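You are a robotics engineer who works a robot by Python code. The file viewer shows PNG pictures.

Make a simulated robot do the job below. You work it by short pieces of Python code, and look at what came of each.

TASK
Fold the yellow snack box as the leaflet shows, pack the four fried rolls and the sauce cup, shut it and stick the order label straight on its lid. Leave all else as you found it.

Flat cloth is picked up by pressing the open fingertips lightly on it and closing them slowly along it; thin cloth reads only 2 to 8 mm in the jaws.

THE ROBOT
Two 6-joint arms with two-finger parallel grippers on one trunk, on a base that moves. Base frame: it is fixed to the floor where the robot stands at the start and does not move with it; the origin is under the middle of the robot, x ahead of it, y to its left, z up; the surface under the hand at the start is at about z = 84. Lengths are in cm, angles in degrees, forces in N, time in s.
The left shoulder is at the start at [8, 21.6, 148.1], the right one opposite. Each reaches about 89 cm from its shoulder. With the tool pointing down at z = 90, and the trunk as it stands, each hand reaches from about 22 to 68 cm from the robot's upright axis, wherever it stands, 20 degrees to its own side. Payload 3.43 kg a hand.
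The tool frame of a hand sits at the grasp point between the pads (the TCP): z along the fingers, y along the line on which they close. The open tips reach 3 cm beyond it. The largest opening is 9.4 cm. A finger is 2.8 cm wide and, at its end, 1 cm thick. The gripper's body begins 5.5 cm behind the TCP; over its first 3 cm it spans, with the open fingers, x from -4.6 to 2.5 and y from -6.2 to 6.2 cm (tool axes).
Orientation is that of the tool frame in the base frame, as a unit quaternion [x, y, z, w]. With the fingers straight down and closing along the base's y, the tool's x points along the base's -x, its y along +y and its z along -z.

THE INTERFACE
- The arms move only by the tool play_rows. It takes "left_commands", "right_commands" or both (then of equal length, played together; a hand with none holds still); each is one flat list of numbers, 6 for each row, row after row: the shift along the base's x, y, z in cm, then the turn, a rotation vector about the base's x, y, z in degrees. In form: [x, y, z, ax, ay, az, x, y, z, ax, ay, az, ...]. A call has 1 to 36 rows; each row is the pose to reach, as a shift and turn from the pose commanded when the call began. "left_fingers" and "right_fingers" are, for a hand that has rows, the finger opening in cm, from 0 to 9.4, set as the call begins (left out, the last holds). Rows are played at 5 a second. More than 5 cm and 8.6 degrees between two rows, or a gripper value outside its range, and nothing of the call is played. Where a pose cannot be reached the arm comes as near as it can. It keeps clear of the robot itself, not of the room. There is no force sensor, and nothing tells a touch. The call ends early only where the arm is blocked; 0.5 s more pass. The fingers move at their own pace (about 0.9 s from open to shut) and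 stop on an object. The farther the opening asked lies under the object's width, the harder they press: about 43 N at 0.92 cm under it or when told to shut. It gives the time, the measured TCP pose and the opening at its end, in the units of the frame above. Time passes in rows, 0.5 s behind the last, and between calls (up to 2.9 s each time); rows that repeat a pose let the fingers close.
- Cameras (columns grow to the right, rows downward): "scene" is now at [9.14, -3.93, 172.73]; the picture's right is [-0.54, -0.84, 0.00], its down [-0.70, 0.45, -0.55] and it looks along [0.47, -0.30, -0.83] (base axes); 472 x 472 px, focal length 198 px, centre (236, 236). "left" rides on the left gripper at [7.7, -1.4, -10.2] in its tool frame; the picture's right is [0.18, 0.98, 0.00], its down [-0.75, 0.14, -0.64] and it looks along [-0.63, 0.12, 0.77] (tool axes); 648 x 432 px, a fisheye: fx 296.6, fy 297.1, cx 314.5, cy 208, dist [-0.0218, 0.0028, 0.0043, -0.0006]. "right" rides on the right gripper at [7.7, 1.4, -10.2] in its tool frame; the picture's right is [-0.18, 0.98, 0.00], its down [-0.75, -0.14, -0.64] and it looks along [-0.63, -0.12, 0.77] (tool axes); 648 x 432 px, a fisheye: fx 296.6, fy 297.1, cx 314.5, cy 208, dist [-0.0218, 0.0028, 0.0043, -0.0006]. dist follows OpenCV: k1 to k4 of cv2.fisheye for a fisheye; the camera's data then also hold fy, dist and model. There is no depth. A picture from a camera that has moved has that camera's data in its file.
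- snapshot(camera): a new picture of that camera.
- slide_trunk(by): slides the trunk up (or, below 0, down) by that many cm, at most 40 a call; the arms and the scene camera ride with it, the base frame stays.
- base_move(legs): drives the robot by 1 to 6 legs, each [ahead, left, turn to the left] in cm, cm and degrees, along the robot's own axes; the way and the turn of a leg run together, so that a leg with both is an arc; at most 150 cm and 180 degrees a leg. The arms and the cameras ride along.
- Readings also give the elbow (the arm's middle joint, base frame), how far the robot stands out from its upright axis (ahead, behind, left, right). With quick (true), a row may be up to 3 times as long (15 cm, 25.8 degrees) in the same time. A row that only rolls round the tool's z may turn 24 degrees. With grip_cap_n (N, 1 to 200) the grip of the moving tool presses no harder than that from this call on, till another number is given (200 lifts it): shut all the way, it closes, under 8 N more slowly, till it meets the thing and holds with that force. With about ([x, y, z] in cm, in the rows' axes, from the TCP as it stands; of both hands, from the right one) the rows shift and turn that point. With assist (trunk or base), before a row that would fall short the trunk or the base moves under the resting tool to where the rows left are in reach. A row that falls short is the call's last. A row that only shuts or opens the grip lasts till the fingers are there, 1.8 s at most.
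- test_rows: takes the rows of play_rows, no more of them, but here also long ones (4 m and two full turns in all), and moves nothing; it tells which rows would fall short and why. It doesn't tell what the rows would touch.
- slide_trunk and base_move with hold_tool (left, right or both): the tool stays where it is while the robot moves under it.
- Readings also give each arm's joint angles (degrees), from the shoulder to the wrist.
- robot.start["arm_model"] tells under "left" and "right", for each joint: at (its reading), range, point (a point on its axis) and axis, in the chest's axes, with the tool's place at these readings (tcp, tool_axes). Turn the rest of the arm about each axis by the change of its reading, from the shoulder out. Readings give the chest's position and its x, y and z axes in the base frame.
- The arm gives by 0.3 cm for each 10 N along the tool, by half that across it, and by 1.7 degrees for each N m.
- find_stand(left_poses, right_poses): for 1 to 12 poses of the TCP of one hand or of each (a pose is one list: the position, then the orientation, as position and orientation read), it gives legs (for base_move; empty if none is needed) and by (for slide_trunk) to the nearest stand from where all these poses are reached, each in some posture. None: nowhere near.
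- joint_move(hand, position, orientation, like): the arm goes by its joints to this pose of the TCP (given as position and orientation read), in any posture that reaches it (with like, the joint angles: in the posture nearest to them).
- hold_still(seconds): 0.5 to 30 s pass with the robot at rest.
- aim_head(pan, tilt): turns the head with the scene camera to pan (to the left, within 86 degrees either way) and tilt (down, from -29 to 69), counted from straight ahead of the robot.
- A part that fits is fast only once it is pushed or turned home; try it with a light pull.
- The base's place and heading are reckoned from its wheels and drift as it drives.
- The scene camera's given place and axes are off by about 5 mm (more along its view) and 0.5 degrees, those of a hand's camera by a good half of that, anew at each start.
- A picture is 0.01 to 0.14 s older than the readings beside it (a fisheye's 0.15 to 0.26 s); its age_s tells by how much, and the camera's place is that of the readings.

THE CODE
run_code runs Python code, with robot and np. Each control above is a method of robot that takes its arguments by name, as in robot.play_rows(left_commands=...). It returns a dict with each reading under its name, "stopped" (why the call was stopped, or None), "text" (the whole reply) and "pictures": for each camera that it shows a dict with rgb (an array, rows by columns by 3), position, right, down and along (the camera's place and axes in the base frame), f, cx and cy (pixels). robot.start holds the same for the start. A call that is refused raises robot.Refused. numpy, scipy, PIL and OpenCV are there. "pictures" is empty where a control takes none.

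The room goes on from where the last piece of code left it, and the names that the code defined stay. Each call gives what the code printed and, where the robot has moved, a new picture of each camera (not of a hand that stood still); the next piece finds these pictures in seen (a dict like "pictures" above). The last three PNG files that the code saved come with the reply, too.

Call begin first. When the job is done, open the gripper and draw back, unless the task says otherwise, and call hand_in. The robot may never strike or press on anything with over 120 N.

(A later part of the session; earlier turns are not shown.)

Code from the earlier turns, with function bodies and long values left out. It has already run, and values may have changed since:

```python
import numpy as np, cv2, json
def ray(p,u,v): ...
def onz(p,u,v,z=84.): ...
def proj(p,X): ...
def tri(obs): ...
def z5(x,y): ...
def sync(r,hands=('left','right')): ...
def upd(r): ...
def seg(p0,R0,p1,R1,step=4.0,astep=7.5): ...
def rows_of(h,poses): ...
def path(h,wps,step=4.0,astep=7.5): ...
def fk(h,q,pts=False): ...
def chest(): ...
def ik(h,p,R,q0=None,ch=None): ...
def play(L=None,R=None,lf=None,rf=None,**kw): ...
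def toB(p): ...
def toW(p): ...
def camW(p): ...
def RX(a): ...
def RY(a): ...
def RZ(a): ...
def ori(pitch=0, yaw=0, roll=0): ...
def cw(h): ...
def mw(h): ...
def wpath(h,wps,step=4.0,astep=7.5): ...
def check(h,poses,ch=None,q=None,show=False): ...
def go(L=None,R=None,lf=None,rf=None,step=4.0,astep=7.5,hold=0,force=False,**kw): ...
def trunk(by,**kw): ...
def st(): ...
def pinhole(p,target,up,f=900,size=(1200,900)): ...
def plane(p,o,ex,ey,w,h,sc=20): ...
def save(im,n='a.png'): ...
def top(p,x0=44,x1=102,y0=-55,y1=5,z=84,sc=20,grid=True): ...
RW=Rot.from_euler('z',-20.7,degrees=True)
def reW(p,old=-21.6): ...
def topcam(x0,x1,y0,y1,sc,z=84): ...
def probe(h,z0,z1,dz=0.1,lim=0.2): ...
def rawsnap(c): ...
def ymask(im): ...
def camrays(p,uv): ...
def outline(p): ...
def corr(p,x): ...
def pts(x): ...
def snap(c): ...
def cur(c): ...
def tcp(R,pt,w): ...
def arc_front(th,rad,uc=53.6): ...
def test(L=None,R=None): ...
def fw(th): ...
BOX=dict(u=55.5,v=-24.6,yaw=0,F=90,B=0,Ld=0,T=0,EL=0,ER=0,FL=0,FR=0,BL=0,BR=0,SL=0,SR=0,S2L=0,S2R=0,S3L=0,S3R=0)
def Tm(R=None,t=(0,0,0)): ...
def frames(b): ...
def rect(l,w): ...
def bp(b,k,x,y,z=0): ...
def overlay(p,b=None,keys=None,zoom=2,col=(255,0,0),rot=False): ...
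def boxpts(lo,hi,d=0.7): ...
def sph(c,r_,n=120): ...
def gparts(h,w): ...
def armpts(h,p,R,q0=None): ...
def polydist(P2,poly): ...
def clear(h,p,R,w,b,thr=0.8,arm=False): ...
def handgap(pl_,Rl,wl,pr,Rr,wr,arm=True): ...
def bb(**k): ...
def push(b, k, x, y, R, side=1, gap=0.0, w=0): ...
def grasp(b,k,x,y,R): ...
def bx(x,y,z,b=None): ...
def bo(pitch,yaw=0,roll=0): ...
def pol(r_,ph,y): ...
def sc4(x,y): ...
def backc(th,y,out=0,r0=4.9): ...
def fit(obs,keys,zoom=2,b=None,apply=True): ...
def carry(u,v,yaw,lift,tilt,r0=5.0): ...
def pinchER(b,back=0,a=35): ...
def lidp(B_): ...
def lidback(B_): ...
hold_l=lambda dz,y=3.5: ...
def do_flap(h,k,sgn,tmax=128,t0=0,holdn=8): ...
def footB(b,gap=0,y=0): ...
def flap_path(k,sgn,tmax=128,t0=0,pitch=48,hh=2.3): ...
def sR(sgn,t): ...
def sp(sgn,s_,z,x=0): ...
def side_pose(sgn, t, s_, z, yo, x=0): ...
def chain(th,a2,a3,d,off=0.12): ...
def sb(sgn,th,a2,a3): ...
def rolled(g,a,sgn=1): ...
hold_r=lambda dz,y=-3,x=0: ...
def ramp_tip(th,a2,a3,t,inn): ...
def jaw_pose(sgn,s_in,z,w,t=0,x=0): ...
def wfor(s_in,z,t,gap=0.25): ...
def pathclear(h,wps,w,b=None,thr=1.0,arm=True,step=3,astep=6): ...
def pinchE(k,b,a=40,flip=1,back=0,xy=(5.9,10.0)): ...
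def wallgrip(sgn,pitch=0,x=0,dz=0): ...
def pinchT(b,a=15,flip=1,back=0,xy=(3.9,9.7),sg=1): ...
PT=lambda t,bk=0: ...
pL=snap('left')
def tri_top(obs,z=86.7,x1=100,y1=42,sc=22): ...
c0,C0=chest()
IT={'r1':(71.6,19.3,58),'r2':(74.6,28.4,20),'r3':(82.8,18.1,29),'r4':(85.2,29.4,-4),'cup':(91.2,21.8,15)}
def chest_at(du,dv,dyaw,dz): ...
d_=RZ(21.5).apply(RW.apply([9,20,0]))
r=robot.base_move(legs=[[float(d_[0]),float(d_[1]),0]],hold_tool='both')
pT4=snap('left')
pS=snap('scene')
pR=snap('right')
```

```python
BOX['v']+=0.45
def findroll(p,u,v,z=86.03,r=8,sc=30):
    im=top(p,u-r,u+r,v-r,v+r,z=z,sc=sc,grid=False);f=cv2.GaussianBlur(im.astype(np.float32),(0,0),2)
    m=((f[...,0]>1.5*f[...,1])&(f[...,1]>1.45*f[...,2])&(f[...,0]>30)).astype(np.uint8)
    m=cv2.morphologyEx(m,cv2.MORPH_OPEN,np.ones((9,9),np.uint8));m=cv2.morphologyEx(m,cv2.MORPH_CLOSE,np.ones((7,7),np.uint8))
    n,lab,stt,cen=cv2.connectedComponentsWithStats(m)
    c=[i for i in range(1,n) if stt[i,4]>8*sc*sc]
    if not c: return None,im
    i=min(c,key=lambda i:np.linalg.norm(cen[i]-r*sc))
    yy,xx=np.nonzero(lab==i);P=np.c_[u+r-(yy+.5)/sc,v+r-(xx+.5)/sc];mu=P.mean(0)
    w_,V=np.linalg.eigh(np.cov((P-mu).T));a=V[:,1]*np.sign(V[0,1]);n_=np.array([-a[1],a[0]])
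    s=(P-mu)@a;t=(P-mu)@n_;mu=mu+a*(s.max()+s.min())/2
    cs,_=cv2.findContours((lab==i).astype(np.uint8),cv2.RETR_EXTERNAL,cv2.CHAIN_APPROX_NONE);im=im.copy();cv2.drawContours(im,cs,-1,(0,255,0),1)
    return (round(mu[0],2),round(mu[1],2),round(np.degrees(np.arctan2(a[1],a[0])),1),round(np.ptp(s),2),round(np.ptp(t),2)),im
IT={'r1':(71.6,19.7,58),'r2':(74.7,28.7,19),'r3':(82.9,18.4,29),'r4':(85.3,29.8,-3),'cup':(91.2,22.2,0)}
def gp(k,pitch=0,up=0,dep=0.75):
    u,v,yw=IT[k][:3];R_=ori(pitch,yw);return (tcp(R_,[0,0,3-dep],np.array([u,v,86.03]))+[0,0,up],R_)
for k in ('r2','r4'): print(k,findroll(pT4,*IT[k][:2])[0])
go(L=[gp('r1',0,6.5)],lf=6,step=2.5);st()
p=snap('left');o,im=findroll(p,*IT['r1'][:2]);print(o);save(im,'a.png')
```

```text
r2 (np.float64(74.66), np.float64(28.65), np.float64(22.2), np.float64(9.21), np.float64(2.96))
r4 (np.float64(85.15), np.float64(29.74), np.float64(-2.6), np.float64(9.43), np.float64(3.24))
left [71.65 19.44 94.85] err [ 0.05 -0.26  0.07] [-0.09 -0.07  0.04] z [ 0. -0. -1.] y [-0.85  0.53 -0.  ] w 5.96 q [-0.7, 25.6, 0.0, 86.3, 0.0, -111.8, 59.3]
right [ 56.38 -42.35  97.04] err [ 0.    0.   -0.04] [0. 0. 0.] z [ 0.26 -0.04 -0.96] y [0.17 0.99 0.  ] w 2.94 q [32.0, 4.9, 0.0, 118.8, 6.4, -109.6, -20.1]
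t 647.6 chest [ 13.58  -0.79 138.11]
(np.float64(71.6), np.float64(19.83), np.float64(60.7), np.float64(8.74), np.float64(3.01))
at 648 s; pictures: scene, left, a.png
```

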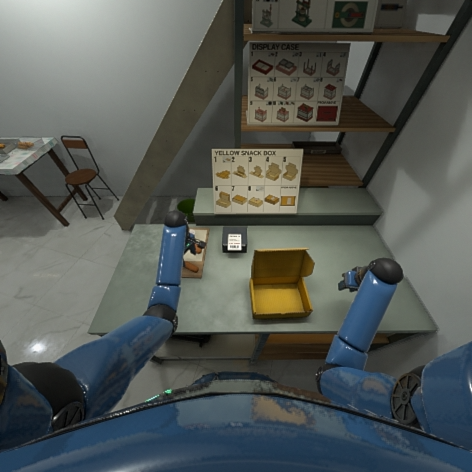

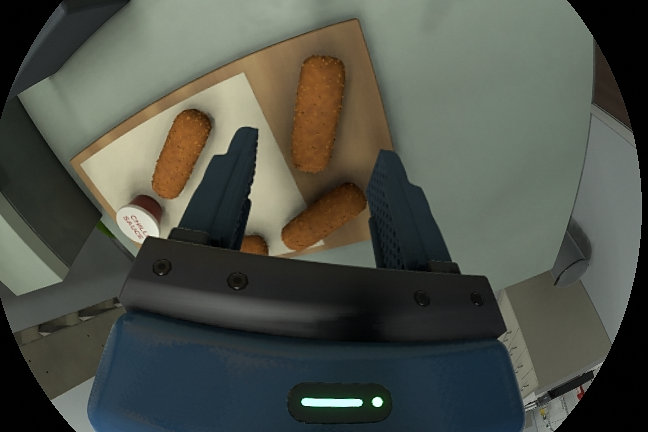

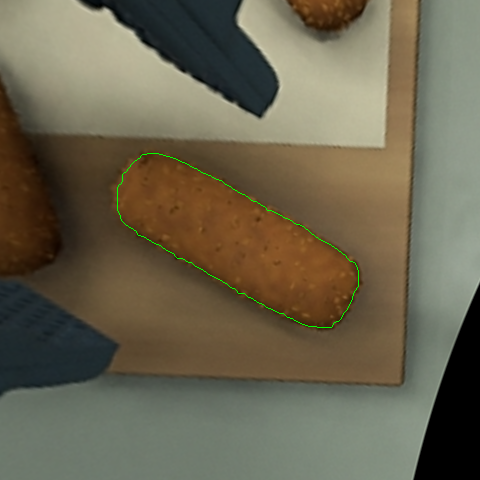

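```python
IT['r1']=o[:3]
def fixerr(h,pose,thr=0.15,**kw):
    e=mw(h)[0]-cw(h)[0];K=h[0].upper()
    return (pose[0]-np.clip(e,-.35,.35)*[1,1,0],pose[1])
def grab(k,pitch=0,cap=8):
    g=fixerr('left',gp(k,pitch))
    go(L=[(g[0]+[0,0,1.5],g[1]),g],lf=5,step=1.5,hold=1);st()
    go(L=[g],lf=0,hold=10,grip_cap_n=cap);st()
    go(L=[(g[0]+[0,0,2],g[1]),(g[0]+[0,0,6],g[1])],step=1.2);st()
def plc(x,y,up=0,tilt=0,pitch=0,yaw=90,dep=0.75):
    R_=RZ(BOX['yaw'])*RY(-tilt)*ori(pitch,yaw);return (tcp(R_,[0,0,3-dep],bx(x,y,0.1+1.47+up)),R_)
grab('r1')
Lw=[(np.array([62.,12,96]),RY(-12)*ori(0,75)),plc(-3,18,8.5,15),plc(-2.5,4.4,8.5,15)]
print(pathclear('left',Lw,3,thr=2.5))
for wp in [plc(0,4.4,6,15),plc(3.7,4.4,1,15),plc(3.7,4.4,0,15)]: print(clear('left',*wp,3.3,BOX,thr=1.5,arm=True),handgap(*wp,3,*mw('right'),3))
go(L=Lw,step=2.5);st()
pL=snap('left');save(overlay(pL,zoom=2),'a.png')
```

```text
left [71.67 19.9  88.23] err [ 0.13 -0.19 -0.05] [0.02 0.32 0.13] z [-0.01  0.   -1.  ] y [-0.87  0.49  0.01] w 5.06 q [-0.2, 23.9, 0.0, 76.8, 0.0, -101.1, 61.6]
right [ 56.39 -42.34  97.04] err [ 0.01  0.   -0.04] [0. 0. 0.] z [ 0.26 -0.04 -0.96] y [0.17 0.99 0.  ] w 2.94 q [32.0, 4.9, 0.0, 118.8, 6.4, -109.6, -20.1]
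t 649.0 chest [ 13.59  -0.79 138.11]
left [71.72 19.87 88.27] err [ 0.17 -0.21 -0.01] [-0.07  0.09  0.13] z [-0. -0. -1.] y [-0.87  0.49  0.  ] w 2.95 q [-0.2, 23.9, 0.0, 76.9, 0.0, -100.9, 61.7]
right [ 56.37 -42.35  97.04] err [-0.01 -0.   -0.04] [0. 0. 0.] z [ 0.26 -0.04 -0.96] y [0.17 0.99 0.  ] w 2.94 q [32.0, 4.9, 0.0, 118.8, 6.4, -109.6, -20.1]
t 654.1 chest [ 13.56  -0.8  138.11]
left [71.41 19.8  94.35] err [-0.14 -0.29  0.07] [-0.09 -0.07  0.13] z [ 0. -0. -1.] y [-0.87  0.49 -0.  ] w 2.95 q [-0.2, 24.9, 0.0, 86.2, 0.0, -111.1, 61.7]
right [ 56.38 -42.35  97.04] err [ 0.    0.   -0.04] [0. 0. 0.] z [ 0.26 -0.04 -0.96] y [0.17 0.99 0.  ] w 2.94 q [32.0, 4.9, 0.0, 118.8, 6.4, -109.6, -20.1]
t 655.7 chest [ 13.58  -0.79 138.11]
{'f+:FL': 2.0, 'f+:SL': 1.8, 'f+:S2L': 1.8, 'f+:S3L': 1.8}
{} 11.8
{'f+:base': 1.1, 'f+:table': 1.3, 'f-:B': 0.5, 'f-:Ld': 1.2} 12.7
{'f+:base': 0.1, 'f+:table': 0.3, 'f-:base': 1.2, 'f-:B': 0.5, 'f-:Ld': 1.5, 'f-:table': 1.4, 'body:Ld': 1.5} 12.8
left [ 52.87 -14.21  96.41] err [-0.1  -0.16  0.02] [ 0.07 -0.05 -0.21] z [ 0.26  0.01 -0.97] y [-0.97 -0.04 -0.26] w 2.95 q [-53.1, 16.6, 0.0, 101.5, -13.2, -109.1, 140.6]
right [ 56.37 -42.33  97.05] err [-0.01  0.02 -0.03] [0. 0. 0.] z [ 0.26 -0.04 -0.96] y [0.17 0.99 0.  ] w 2.94 q [32.0, 4.9, 0.0, 118.8, 6.4, -109.6, -20.1]
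t 660.1 chest [ 13.57  -0.76 138.11]
at 660 s; pictures: scene, left, a.png
```

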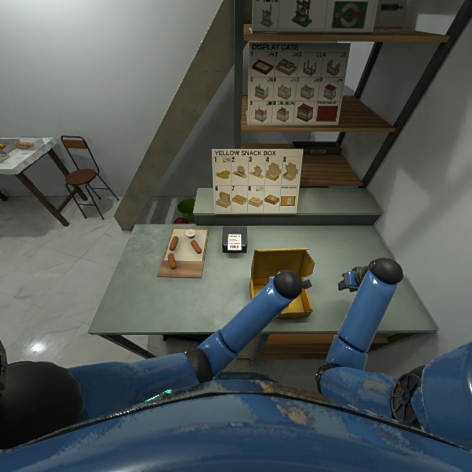

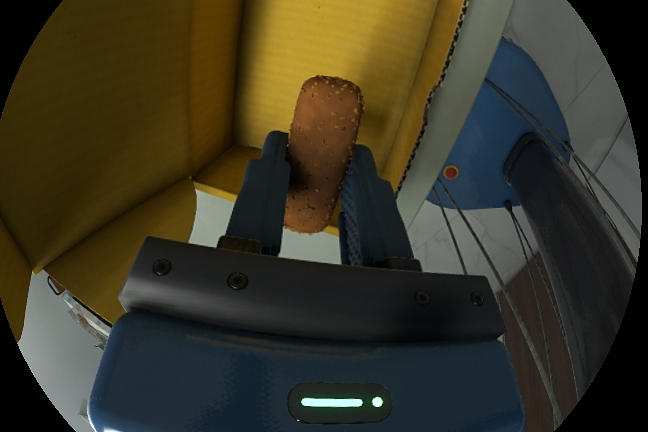

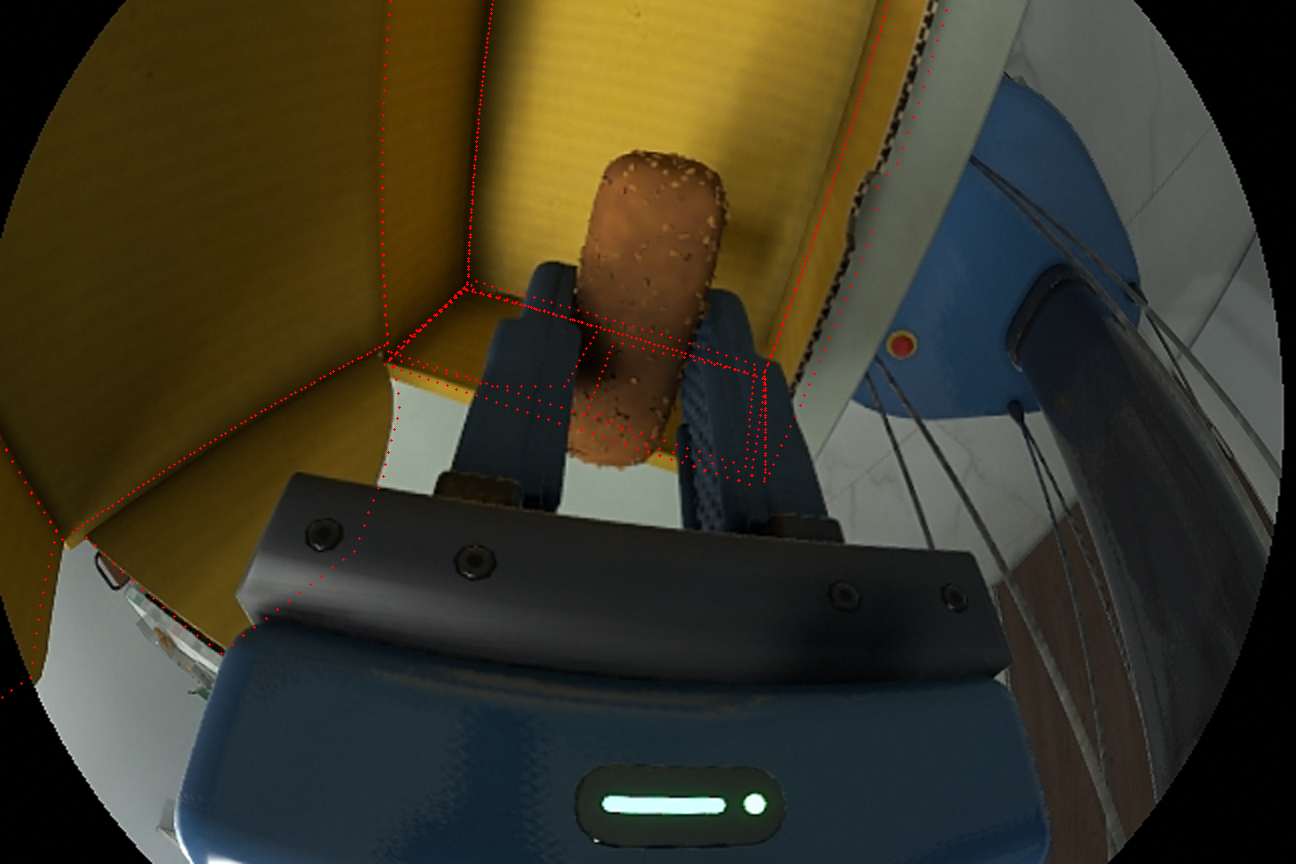

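```python
fit([(pL,'F',(6.8,-10.48),(6.8,-1),825,320),(pL,'F',(6.8,1),(6.8,10.48),912,70),(pL,'F',5.8,0,853,207),(pL,'Ld',13.95,9.7,68,546),(pL,'Ld',0,9.7,380,348),(pL,'B',(6.8,-10.48),(6.8,10.48),380,150),(pL,'SL',(6.8,-7.25),(6.8,7.25),430,388)],['u','v','F','Ld'])
def lay(x,y,tilt=0,pitch=0,yaw=90,wopen=3.5,x0=None):
    x0=min(x,0.5) if x0 is None else x0
    go(L=[plc(x0,y,6.5,tilt,pitch,yaw),plc(x,y,1.2,tilt,pitch,yaw)],step=1.5,hold=1)
    g=fixerr('left',plc(x,y,0.05,tilt,pitch,yaw))
    go(L=[g],step=0.5,hold=1);st()
    go(L=[g],lf=wopen,hold=4)
    zt=g[1].apply([0,0,1])
    go(L=[(g[0]-1.5*zt,g[1]),(g[0]-4*zt,g[1]),plc(min(x0,-1),y,9,tilt,pitch,yaw)],step=1.2)
lay(3.6,4.5,15)
pL=snap('left');save(overlay(pL,zoom=2),'a.png')
```

```text
{'u': 56.47, 'v': -17.67, 'F': 85.98, 'Ld': -20.23} res [ 1.1 -0.1  2.3 -2.1 -0.5  0.2  1.5  3.5 -2.2 -2.2]
left [ 59.02 -12.93  87.88] err [-0.17 -0.12 -0.06] [ 0.08 -0.06 -0.3 ] z [ 0.26  0.01 -0.97] y [-0.97 -0.03 -0.26] w 2.95 q [-46.0, 18.1, 0.0, 83.7, -11.3, -91.8, 137.5]
right [ 56.38 -42.35  97.04] err [ 0.   -0.01 -0.04] [0. 0. 0.] z [ 0.26 -0.04 -0.96] y [0.17 0.99 0.  ] w 2.94 q [32.0, 4.9, 0.0, 118.8, 6.4, -109.6, -20.1]
t 663.4 chest [ 13.57  -0.81 138.11]
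at 667 s; pictures: scene, left, a.png
```

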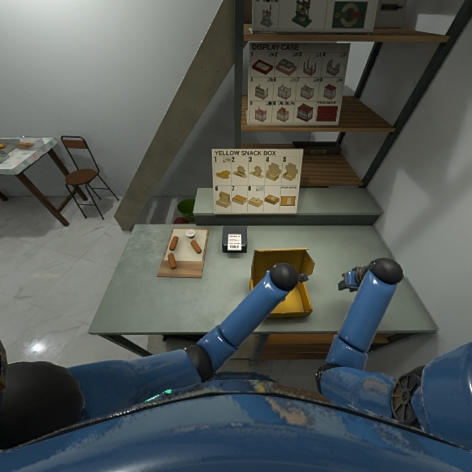

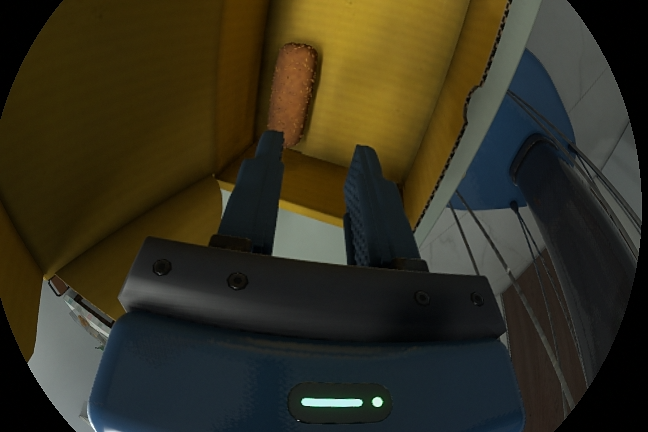

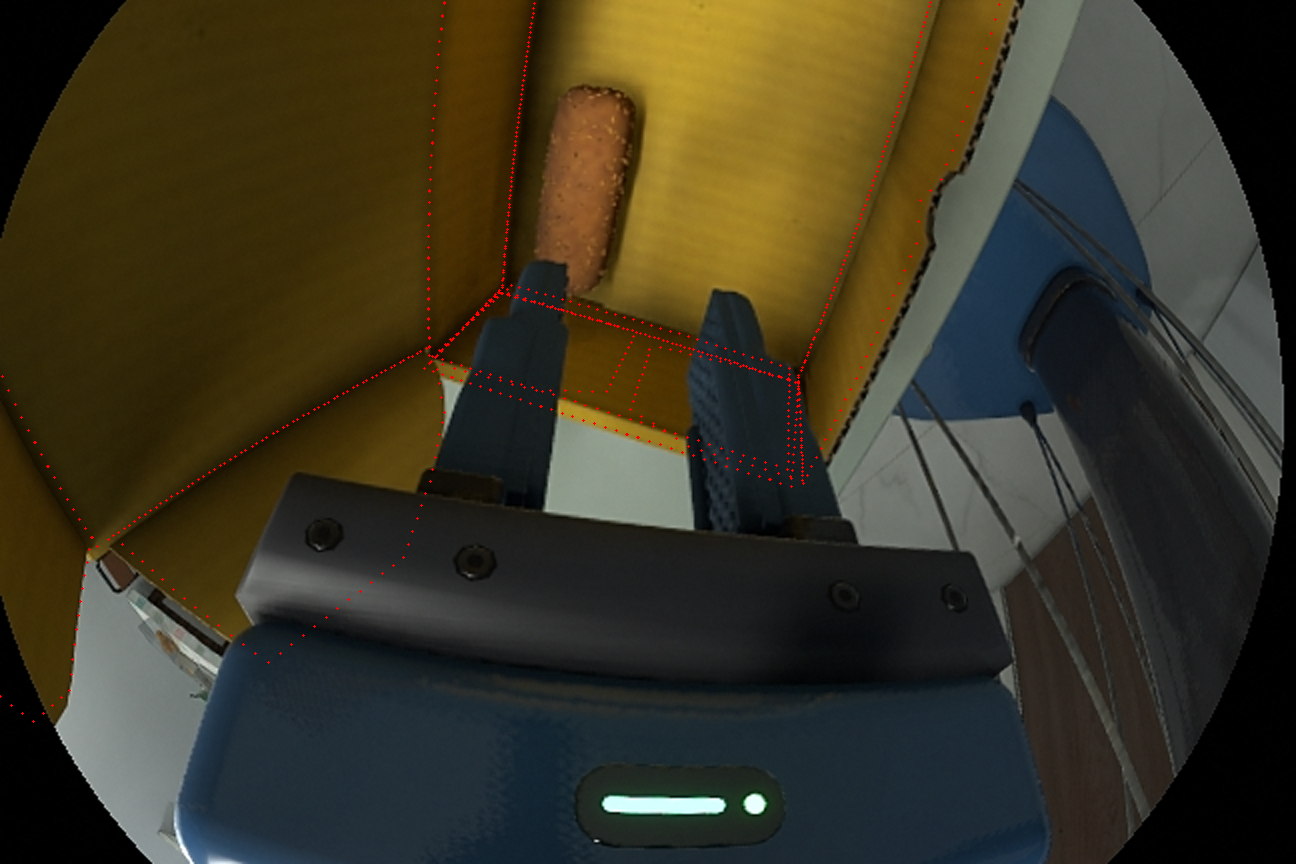

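```python
def boxtop(p,z=0.1,sc=36,m=(9,13)):
    o=bx(m[0],m[1],z);im=plane(p,o,bx(0,-1,0)-bx(0,0,0),bx(-1,0,0)-bx(0,0,0),2*m[1],2*m[0],sc).copy()
    f=lambda x,y:(int((m[1]-y)*sc),int((m[0]-x)*sc))
    cv2.rectangle(im,f(7.03,9.96),f(-7.03,-9.96),(255,0,0),1)
    for x in range(-6,7,2):
        for y in range(-8,9,2): cv2.circle(im,f(x,y),1,(0,0,255),-1)
    return im
save(np.vstack([boxtop(pL,0.1),boxtop(pL,1.57)]),'b.png')
def totray(k,pitch=0):
    Lw=[plc(-3,16,8.5,12),(np.array([62.,14,96]),RY(-10)*ori(0,60)),gp(k,pitch,6.5)]
    print(pathclear('left',Lw,6,thr=1.5))
    go(L=Lw,lf=6,step=3);st()
    p=snap('left');o,im=findroll(p,*IT[k][:2]);print(o);save(im,'a.png');return o
o=totray('r2')
```

```text
{}
left [74.79 28.66 94.97] err [ 0.09 -0.04  0.19] [0.07 0.15 0.21] z [-0.  0. -1.] y [-0.33  0.94  0.  ] w 5.95 q [9.1, 31.7, 0.0, 76.2, -0.1, -108.1, 10.7]
right [ 56.36 -42.36  97.04] err [-0.02 -0.02 -0.04] [0. 0. 0.] z [ 0.26 -0.04 -0.96] y [0.17 0.99 0.  ] w 2.94 q [32.0, 4.9, 0.0, 118.8, 6.4, -109.6, -20.1]
t 671.6 chest [ 13.54  -0.82 138.11]
(np.float64(74.61), np.float64(28.69), np.float64(22.0), np.float64(8.8), np.float64(3.0))
at 672 s; pictures: scene, left, b.png, a.png
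```

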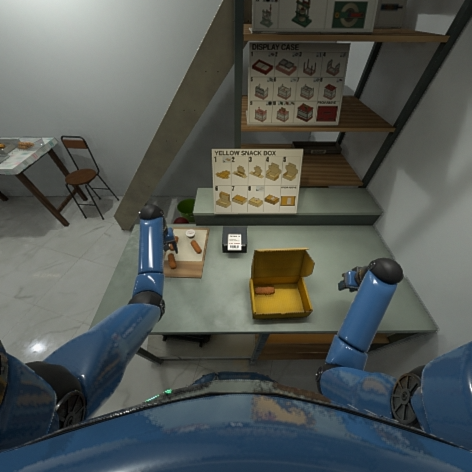

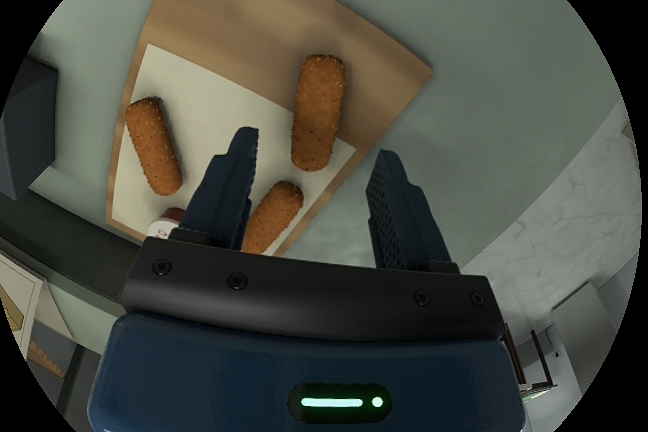

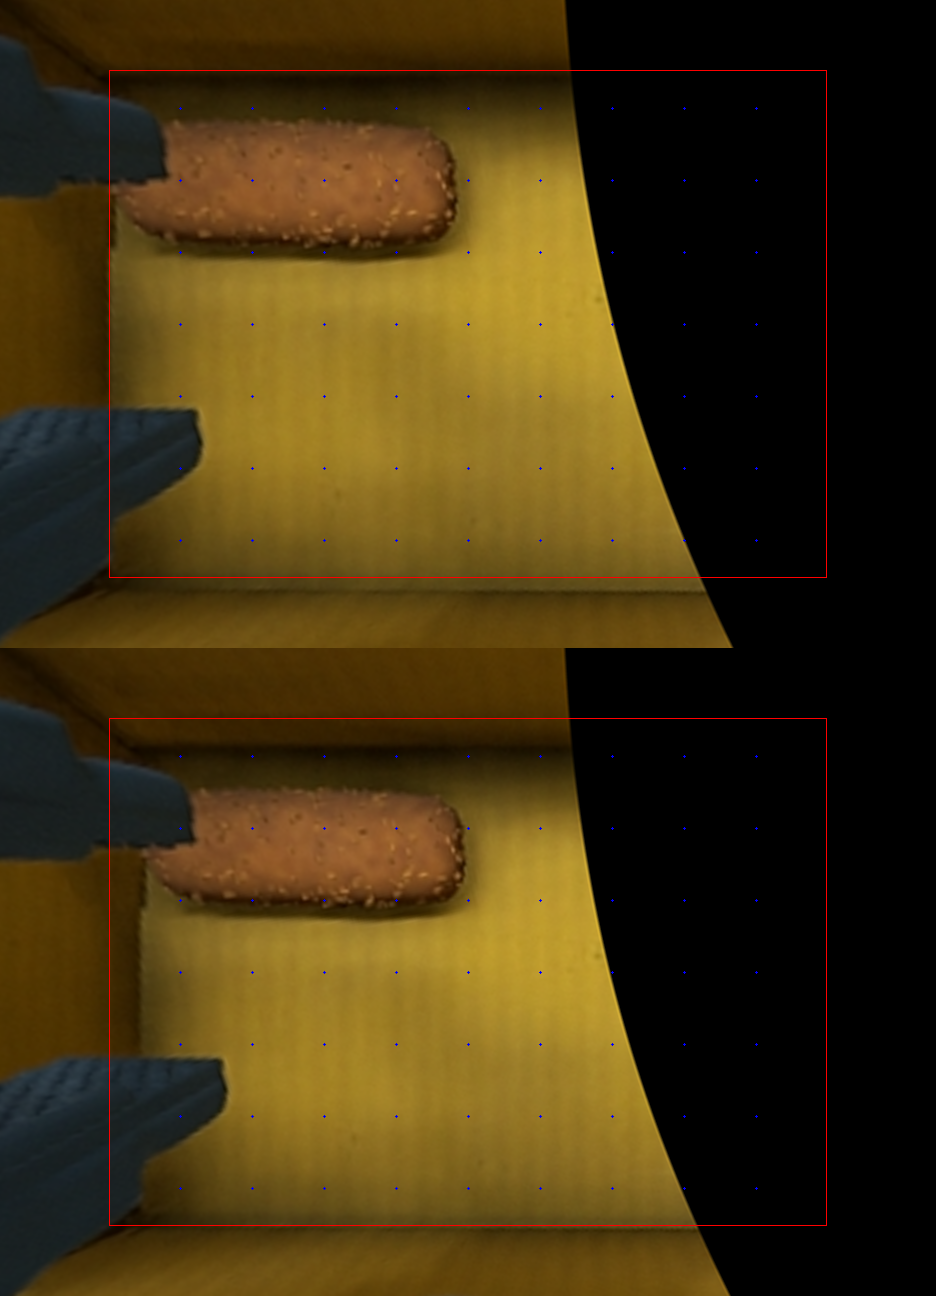

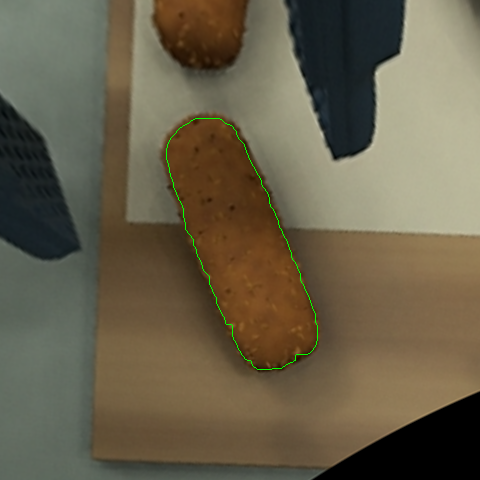

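```python
IT['r2']=o[:3]
grab('r2')
Lw=[(np.array([62.,14,96]),RY(-12)*ori(0,65)),plc(-3,18,8.5,15),plc(-2.5,4.4,8.5,15)]
go(L=Lw,step=2.5)
tilt=8
go(L=[plc(-1.4,4.4,5.5,12),plc(-1.0,4.4,1.5,tilt),plc(-1.0,4.4,0.3,tilt)],step=1.2,hold=1);st()
g=fixerr('left',plc(0.55,4.4,0.3,tilt))
go(L=[g,(g[0]-[0,0,0.27],g[1])],step=0.3,hold=1);st()
go(L=[cw('left')],lf=3.45,hold=4)
zt=g[1].apply([0,0,1])
go(L=[(g[0]-1.5*zt,g[1]),(g[0]-4*zt,g[1]),plc(-2.5,4.4,9,15)],step=1.2)
pL=snap('left');save(boxtop(pL,1.57),'b.png')
```

```text
left [74.46 28.42 88.4 ] err [-0.06 -0.32  0.12] [ 0.04 -0.11  0.19] z [ 0.  0. -1.] y [-0.38  0.93 -0.  ] w 4.94 q [9.0, 29.8, 0.0, 67.5, 0.0, -97.2, 13.8]
right [ 56.39 -42.34  97.04] err [ 0.01  0.   -0.04] [0. 0. 0.] z [ 0.26 -0.04 -0.96] y [0.17 0.99 0.  ] w 2.94 q [32.0, 4.9, 0.0, 118.8, 6.4, -109.6, -20.1]
t 673.2 chest [ 13.59  -0.79 138.11]
left [74.47 28.45 88.41] err [-0.05 -0.28  0.13] [0.11 0.04 0.19] z [-0.  0. -1.] y [-0.38  0.93  0.  ] w 2.93 q [9.1, 30.0, 0.0, 67.2, -0.1, -97.2, 13.7]
right [ 56.38 -42.35  97.04] err [ 0.    0.   -0.04] [0. 0. 0.] z [ 0.26 -0.04 -0.96] y [0.17 0.99 0.  ] w 2.94 q [32.0, 4.9, 0.0, 118.8, 6.4, -109.6, -20.1]
t 677.9 chest [ 13.58  -0.79 138.11]
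left [74.62 28.56 94.18] err [ 0.1  -0.17 -0.1 ] [0.11 0.04 0.19] z [-0.  0. -1.] y [-0.38  0.93  0.  ] w 2.93 q [9.0, 31.0, 0.0, 76.1, -0.1, -107.1, 13.8]
right [ 56.39 -42.34  97.03] err [ 0.01  0.   -0.05] [0. 0. 0.] z [ 0.26 -0.04 -0.96] y [0.17 0.99 0.  ] w 2.94 q [32.0, 4.9, 0.0, 118.8, 6.4, -109.6, -20.1]
t 679.7 chest [ 13.59  -0.79 138.11]
left [ 54.9  -13.67  88.16] err [-0.08 -0.34 -0.09] [0.2  0.07 0.15] z [ 0.14  0.01 -0.99] y [-0.99 -0.04 -0.14] w 2.93 q [-48.1, 17.0, 0.0, 86.6, -6.4, -98.7, 140.0]
right [ 56.38 -42.35  97.03] err [ 0.   -0.01 -0.05] [0. 0. 0.] z [ 0.26 -0.04 -0.96] y [0.17 0.99 0.  ] w 2.94 q [32.0, 4.9, 0.0, 118.8, 6.4, -109.6, -20.1]
t 686.4 chest [ 13.58  -0.8  138.11]
left [ 56.61 -13.29  87.98] err [ 0.01 -0.36  0.  ] [ 0.07 -0.12  0.14] z [ 0.14  0.01 -0.99] y [-0.99 -0.04 -0.14] w 2.93 q [-46.1, 18.2, 0.0, 84.5, -6.2, -97.6, 138.2]
right [ 56.37 -42.35  97.04] err [-0.01 -0.   -0.04] [0. 0. 0.] z [ 0.26 -0.04 -0.96] y [0.17 0.99 0.  ] w 2.94 q [32.0, 4.9, 0.0, 118.8, 6.4, -109.6, -20.1]
t 688.0 chest [ 13.56  -0.8  138.11]
at 692 s; pictures: scene, left, b.png
```

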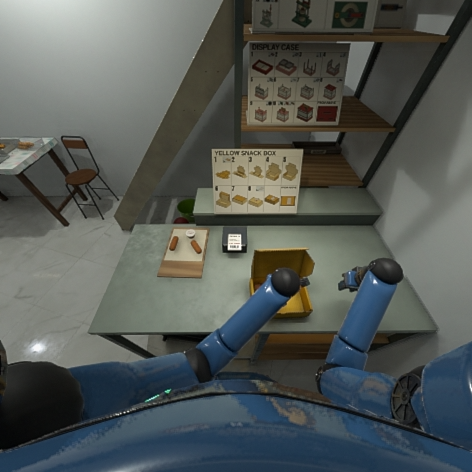

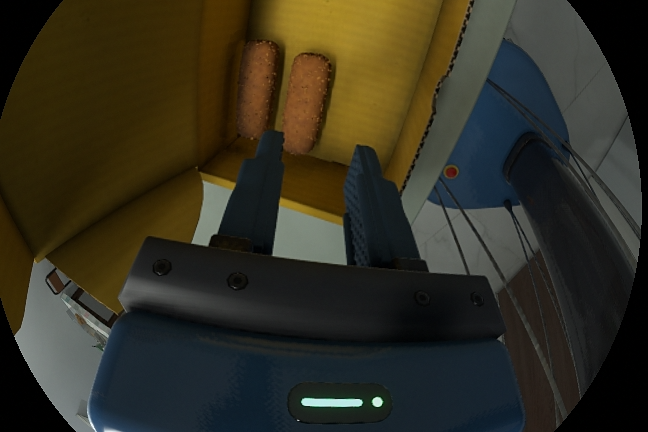

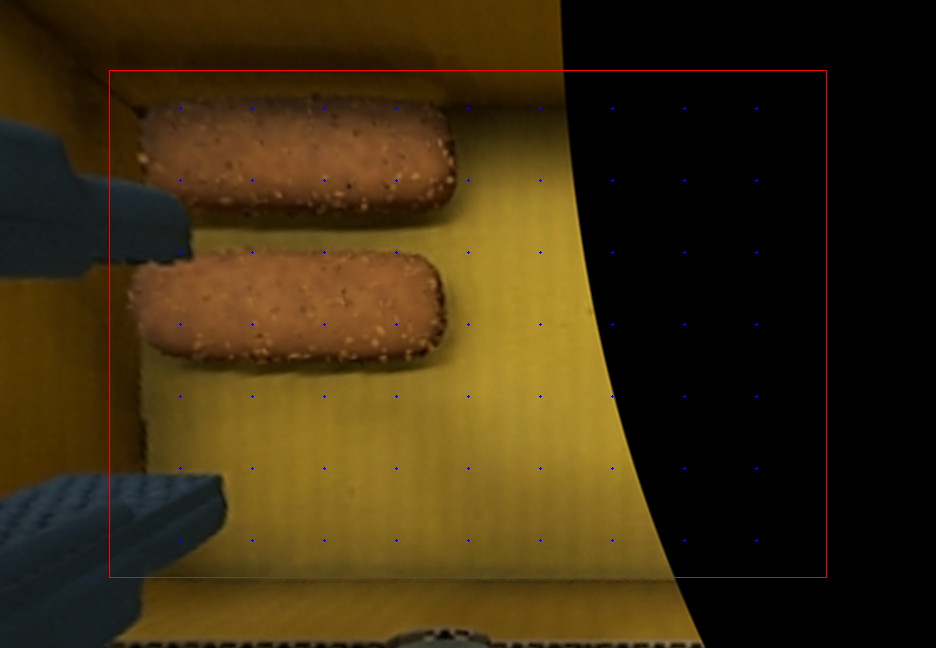

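```python
for pt in (0,5,10,15):
    print(pt,[(ik('left',toB(g[0]),RW*g[1],[10,45,0,50,0,-80,0])[0].round().tolist(),round(ik('left',toB(g[0]),RW*g[1],[10,45,0,50,0,-80,0])[1],2)) for g in (gp('r4',pt),gp('r4',pt,6.5))])
o=totray('r4',10)
```

```text
0 [([9.0, 59.0, 0.0, 13.0, -0.0, -69.0, -11.0], np.float64(1.6)), ([9.0, 60.0, 0.0, 23.0, -0.0, -83.0, -11.0], np.float64(0.0))]
5 [([9.0, 59.0, 0.0, 13.0, 1.0, -66.0, -12.0], np.float64(0.33)), ([9.0, 51.0, 0.0, 41.0, 1.0, -87.0, -12.0], np.float64(0.0))]
10 [([10.0, 48.0, 0.0, 34.0, 2.0, -72.0, -12.0], np.float64(0.0)), ([10.0, 45.0, 0.0, 51.0, 2.0, -86.0, -12.0], np.float64(0.0))]
15 [([10.0, 42.0, 0.0, 45.0, 3.0, -72.0, -13.0], np.float64(0.0)), ([10.0, 41.0, 0.0, 58.0, 3.0, -85.0, -12.0], np.float64(0.0))]
{}
left [84.85 29.74 94.49] err [-0.06 -0.08 -0.26] [ 0.21  0.07 -0.03] z [ 0.17 -0.01 -0.99] y [0.05 1.   0.  ] w 6.03 q [9.4, 45.2, 0.0, 50.6, 1.9, -86.0, -11.8]
right [ 56.35 -42.36  97.04] err [-0.03 -0.01 -0.04] [0. 0. 0.] z [ 0.26 -0.04 -0.96] y [0.17 0.99 0.  ] w 2.94 q [32.0, 4.9, 0.0, 118.8, 6.4, -109.6, -20.0]
t 696.6 chest [ 13.53  -0.82 138.11]
(np.float64(85.34), np.float64(29.65), np.float64(-4.6), np.float64(8.95), np.float64(2.95))
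at 697 s; pictures: scene, left, a.png
```

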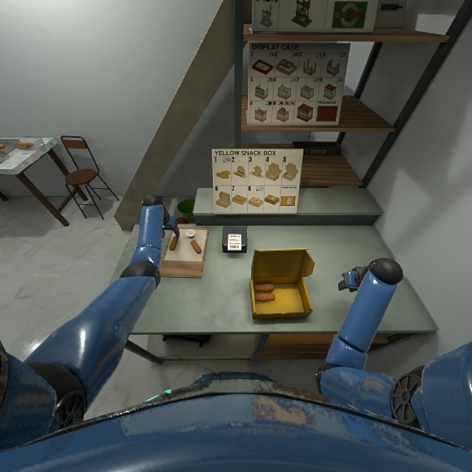

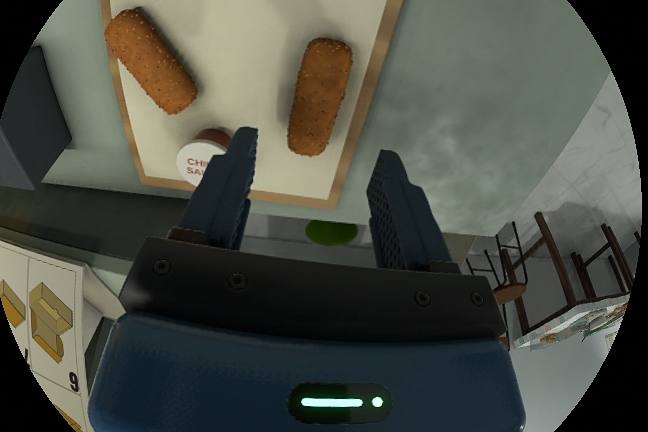

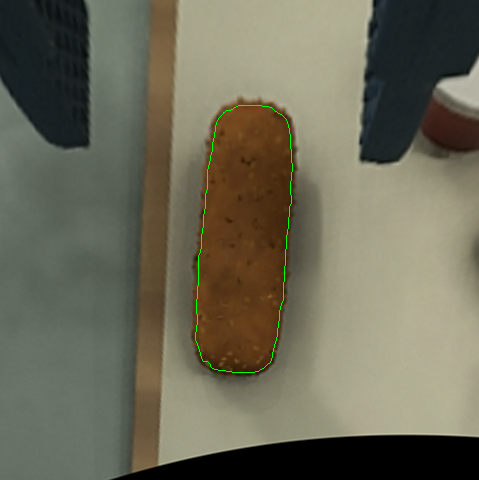

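```python
IT['r4']=o[:3]
W3=[plc(-3,18,8,18,10),plc(-2.5,4.1,8,18,10),plc(-3,4.1,5.5,13,10),plc(-3.5,4.1,3.2,7,10),plc(-3.75,4.1,1.2,4,10),plc(-3.7,4.1,0.05,4,10)]
q=None
for wp in W3:
    q,e=ik('left',toB(wp[0]),RW*wp[1],q if q is not None else [-45,15,0,100,-10,-100,140]);print(q.round(),round(e,2),clear('left',*wp,3.4,BOX,thr=1.0,arm=True),handgap(*wp,3,*mw('right'),3))
```

```text
[ -45.    3.    0.  118.  -22. -114.  129.] 0.0 {} 19.3
[ -56.   20.    0.   95.  -22. -112.  142.] 0.0 {} 9.2
[ -55.   20.    0.   91.  -17. -111.  143.] 0.0 {} 9.8
[ -53.   21.    0.   86.  -12. -111.  143.] 0.0 {'f+:F': 0.7} 9.9
[ -52.   21.    0.   82.   -9. -109.  143.] 0.0 {'f+:F': 0.5} 10.2
[ -52.   21.    0.   80.   -9. -107.  143.] 0.0 {'f+:base': 0.4, 'f+:F': 0.4, 'f+:table': 0.6, 'f-:base': 0.7, 'f-:table': 0.9} 10.6
at 697 s; pictures: none, as the robot has not moved
```

```python
grab('r4',10)
go(L=[(np.array([74.,26,95.5]),ori(14,20)),(np.array([62.,14,95.5]),RY(-14)*ori(10,62))]+W3[:2],step=2.5)
pL=snap('left');save(overlay(pL,zoom=2),'a.png')
go(L=W3[2:5],step=1.0,astep=3,hold=1);st()
e=mw('left')[0]-cw('left')[0]
g=(W3[5][0]-[np.clip(e[0],-.3,.3),0,0],W3[5][1])
go(L=[g],step=0.5,hold=1);st()
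go(L=[g],lf=3.45,hold=4)
go(L=[(g[0]+[0,0,1.5],g[1]),W3[3],W3[2],W3[1]],step=1.2,astep=3)
pL=snap('left');save(boxtop(pL,1.57),'b.png')
```

```text
left [85.   29.58 88.24] err [-0.   -0.18 -0.01] [ 0.1   0.36 -0.31] z [ 0.17 -0.01 -0.99] y [0.09 1.   0.  ] w 5.03 q [9.4, 48.5, 0.0, 32.7, 2.3, -71.7, -14.0]
right [ 56.39 -42.34  97.03] err [ 0.01  0.   -0.05] [0. 0. 0.] z [ 0.26 -0.04 -0.96] y [0.17 0.99 0.  ] w 2.94 q [32.0, 4.9, 0.0, 118.8, 6.4, -109.6, -20.1]
t 698.2 chest [ 13.59  -0.79 138.11]
left [84.99 29.56 88.22] err [-0.02 -0.2  -0.03] [ 0.16 -0.09 -0.19] z [ 0.17 -0.01 -0.98] y [0.08 1.   0.  ] w 2.97 q [9.4, 48.1, 0.0, 33.5, 2.3, -71.8, -14.0]
right [ 56.39 -42.34  97.03] err [ 0.01  0.   -0.05] [0. 0. 0.] z [ 0.26 -0.04 -0.96] y [0.17 0.99 0.  ] w 2.94 q [32.0, 4.9, 0.0, 118.8, 6.4, -109.6, -20.1]
t 702.4 chest [ 13.59  -0.79 138.11]
left [84.96 29.38 94.35] err [-0.05 -0.38  0.1 ] [ 0.16 -0.09 -0.19] z [ 0.17 -0.01 -0.98] y [0.08 1.   0.  ] w 2.97 q [9.3, 44.9, 0.0, 50.7, 2.2, -85.9, -13.4]
right [ 56.39 -42.34  97.03] err [ 0.01  0.   -0.05] [0. 0. 0.] z [ 0.26 -0.04 -0.96] y [0.17 0.99 0.  ] w 2.94 q [32.0, 4.9, 0.0, 118.8, 6.4, -109.6, -20.1]
t 704.0 chest [ 13.59  -0.79 138.11]
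left [ 52.25 -14.36  89.02] err [-0.17 -0.23 -0.11] [0.17 0.04 0.09] z [ 0.06  0.18 -0.98] y [-1.   -0.04 -0.07] w 2.97 q [-52.3, 21.5, 0.0, 81.3, -9.5, -108.7, 143.2]
right [ 56.39 -42.35  96.96] err [ 0.01 -0.01 -0.12] [0. 0. 0.] z [ 0.26 -0.04 -0.96] y [0.17 0.99 0.  ] w 2.94 q [32.0, 4.9, 0.0, 118.8, 6.4, -109.6, -20.1]
t 711.5 chest [ 13.59  -0.82 138.11]
left [ 52.68 -14.34  87.88] err [ 0.05 -0.22 -0.1 ] [0.01 0.01 0.09] z [ 0.06  0.18 -0.98] y [-1.   -0.04 -0.07] w 2.97 q [-51.9, 21.6, 0.0, 79.2, -9.4, -106.6, 143.2]
right [ 56.39 -42.34  96.97] err [ 0.01  0.   -0.11] [0. 0. 0.] z [ 0.26 -0.04 -0.96] y [0.17 0.99 0.  ] w 2.94 q [32.0, 4.9, 0.0, 118.8, 6.4, -109.6, -20.1]
t 712.4 chest [ 13.58  -0.8  138.11]
at 716 s; pictures: scene, left, a.png, b.png
```

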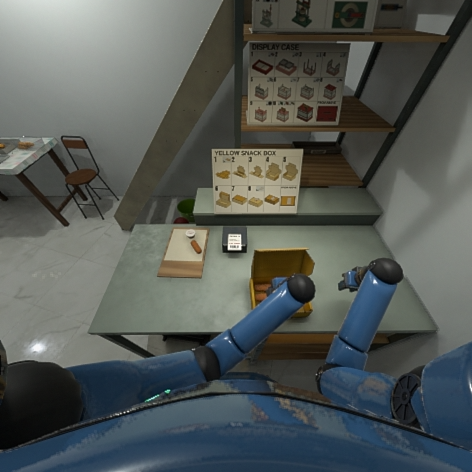

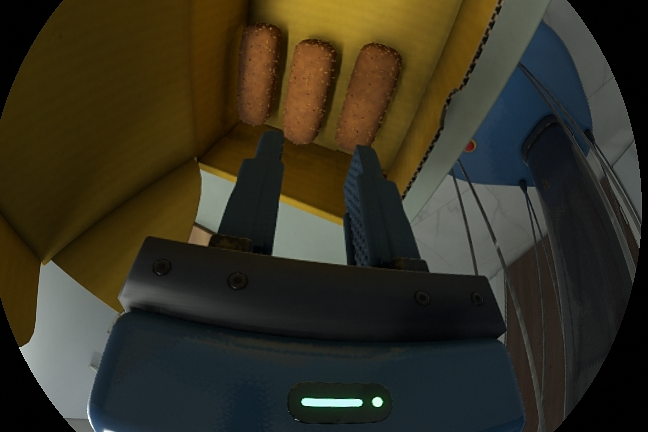

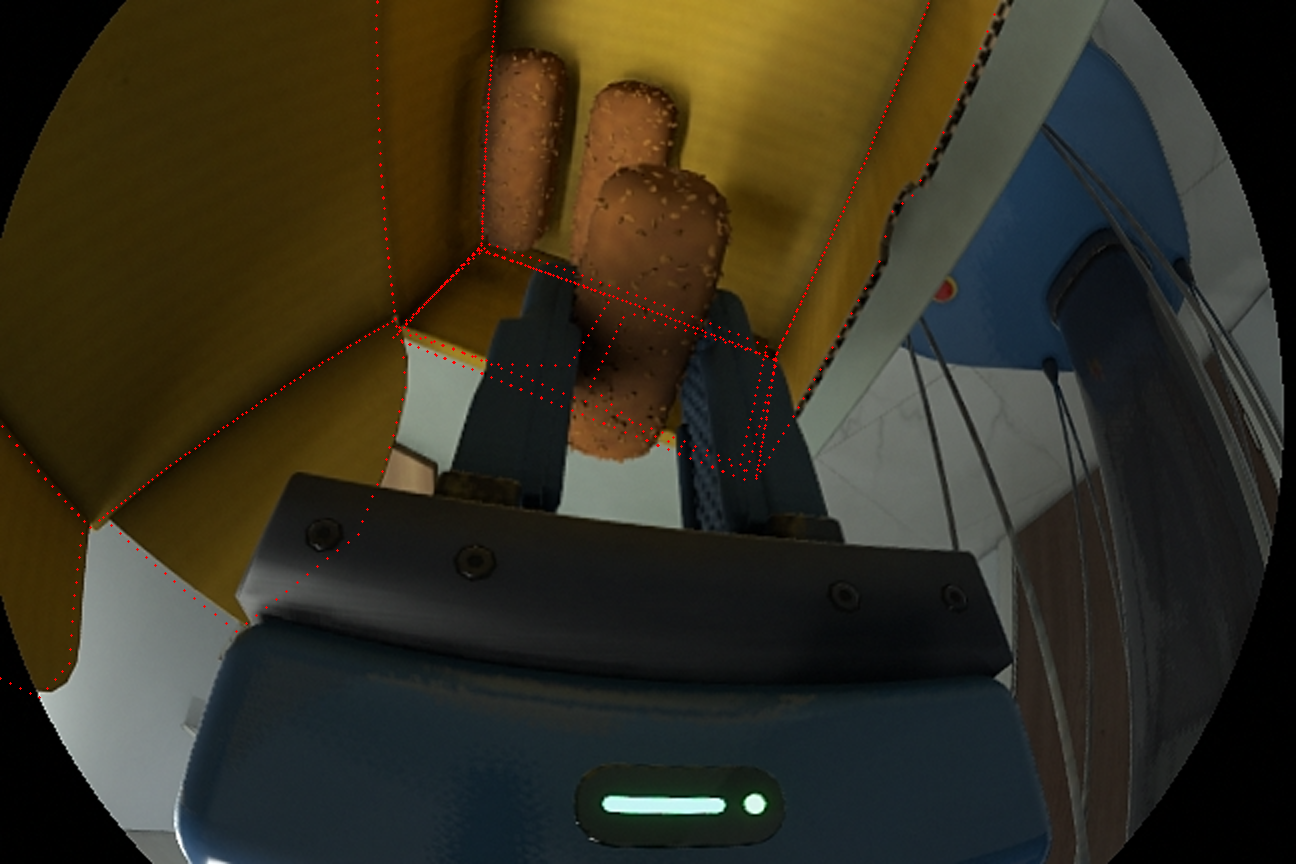

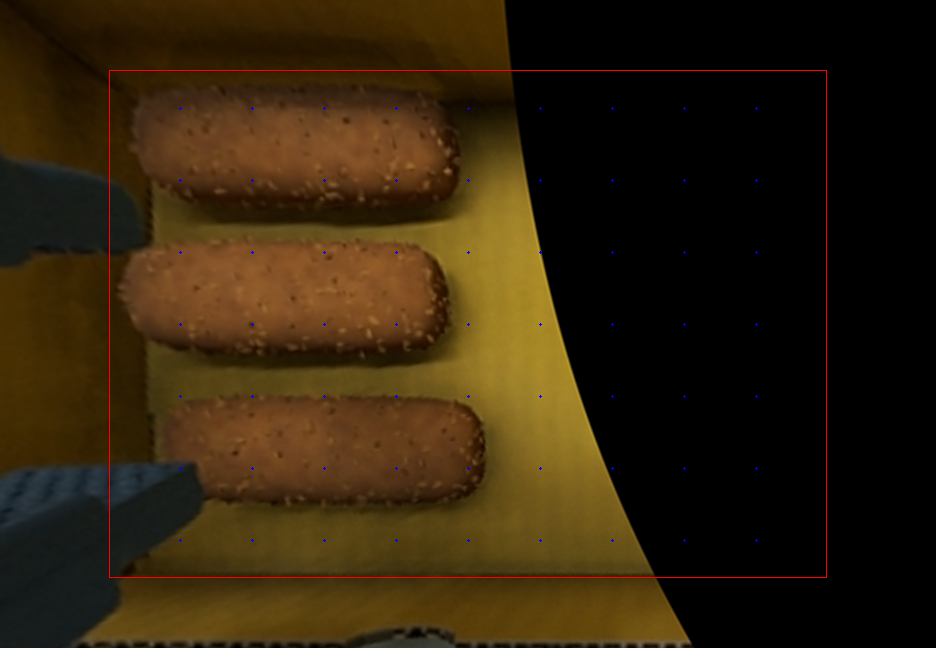

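```python
Lw=[plc(-3,16,8,18,5),(np.array([62.,14,95.5]),RY(-12)*ori(5,60)),(np.array([72.,19,96]),ori(10,35)),gp('r3',5,6.5)]
print(pathclear('left',Lw,6,thr=2.5))
go(L=Lw,lf=6,step=3);st()
p=snap('left');o,im=findroll(p,*IT['r3'][:2]);print(o);save(im,'a.png')
for yaw in (90,-90):
  W4=[plc(-3,18,8,18,5,yaw),plc(-2.5,-4.5,8,18,5,yaw),plc(0.5,-4.5,5.5,15,5,yaw),plc(2.8,-4.5,1.2,13,5,yaw),plc(2.8,-4.5,0.05,13,5,yaw)]
  q=None
  for wp in W4:
    q,e=ik('left',toB(wp[0]),RW*wp[1],q if q is not None else [-45,15,0,100,-10,-100,50+yaw]);print(q.round(),round(e,2),clear('left',*wp,3.4,BOX,thr=1.5,arm=True),handgap(*wp,3,*mw('right'),3))
```

```text
{'f+:F': 1.3, 'f+:S2L': 0.6, 'f+:S3L': 0.6, 'f+:FL': 0.8, 'f+:SL': 0.7}
left [82.46 18.22 94.64] err [-0.26 -0.09 -0.13] [-0.19  0.1   0.08] z [ 0.07  0.04 -1.  ] y [-0.49  0.87 -0.  ] w 5.95 q [-2.6, 42.7, 0.0, 55.8, -2.6, -94.5, 32.0]
right [ 56.16 -42.39  97.08] err [-0.22 -0.04  0.  ] [0. 0. 0.] z [ 0.26 -0.04 -0.96] y [0.17 0.99 0.  ] w 2.94 q [32.1, 4.9, 0.0, 118.8, 6.4, -109.7, -20.1]
t 720.8 chest [ 13.52  -0.78 138.11]
(np.float64(82.8), np.float64(18.56), np.float64(32.7), np.float64(8.91), np.float64(2.93))
[ -43.    1.    0.  121.  -18. -111.  129.] 0.0 {} 20.1
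[ -60.   29.    0.   81.  -19. -105.  148.] 0.0 {} 2.1
[ -56.   32.    0.   72.  -16. -100.  147.] 0.0 {} 2.9
[-53.  35.   0.  59. -14. -91. 146.] 0.0 {'f+:base': 1.2, 'f+:table': 1.5, 'f-:B': 1.3, 'cam:ER': 1.3} 4.2
[-53.  35.   0.  57. -14. -89. 147.] 0.0 {'f+:base': 0.1, 'f+:table': 0.3, 'f-:base': 1.1, 'f-:B': 1.4, 'f-:table': 1.3, 'cam:ER': 1.0} 4.8
[ -38.   -4.    0.  125.   -8. -105.  -53.] 0.0 {} 24.7
[-58.  23.   0.  90. -13. -99. -34.] 0.0 {} 7.9
[-54.  26.   0.  81. -10. -95. -36.] 0.0 {} 9.5
[-51.  28.   0.  70.  -7. -87. -37.] 0.0 {'f+:B': 1.3, 'f-:base': 1.2, 'f-:table': 1.5} 11.0
[-51.  28.   0.  68.  -7. -85. -37.] 0.0 {'f+:base': 1.1, 'f+:B': 1.4, 'f+:table': 1.3, 'f-:base': 0.1, 'f-:table': 0.3} 11.2
at 721 s; pictures: scene, left, a.png
```

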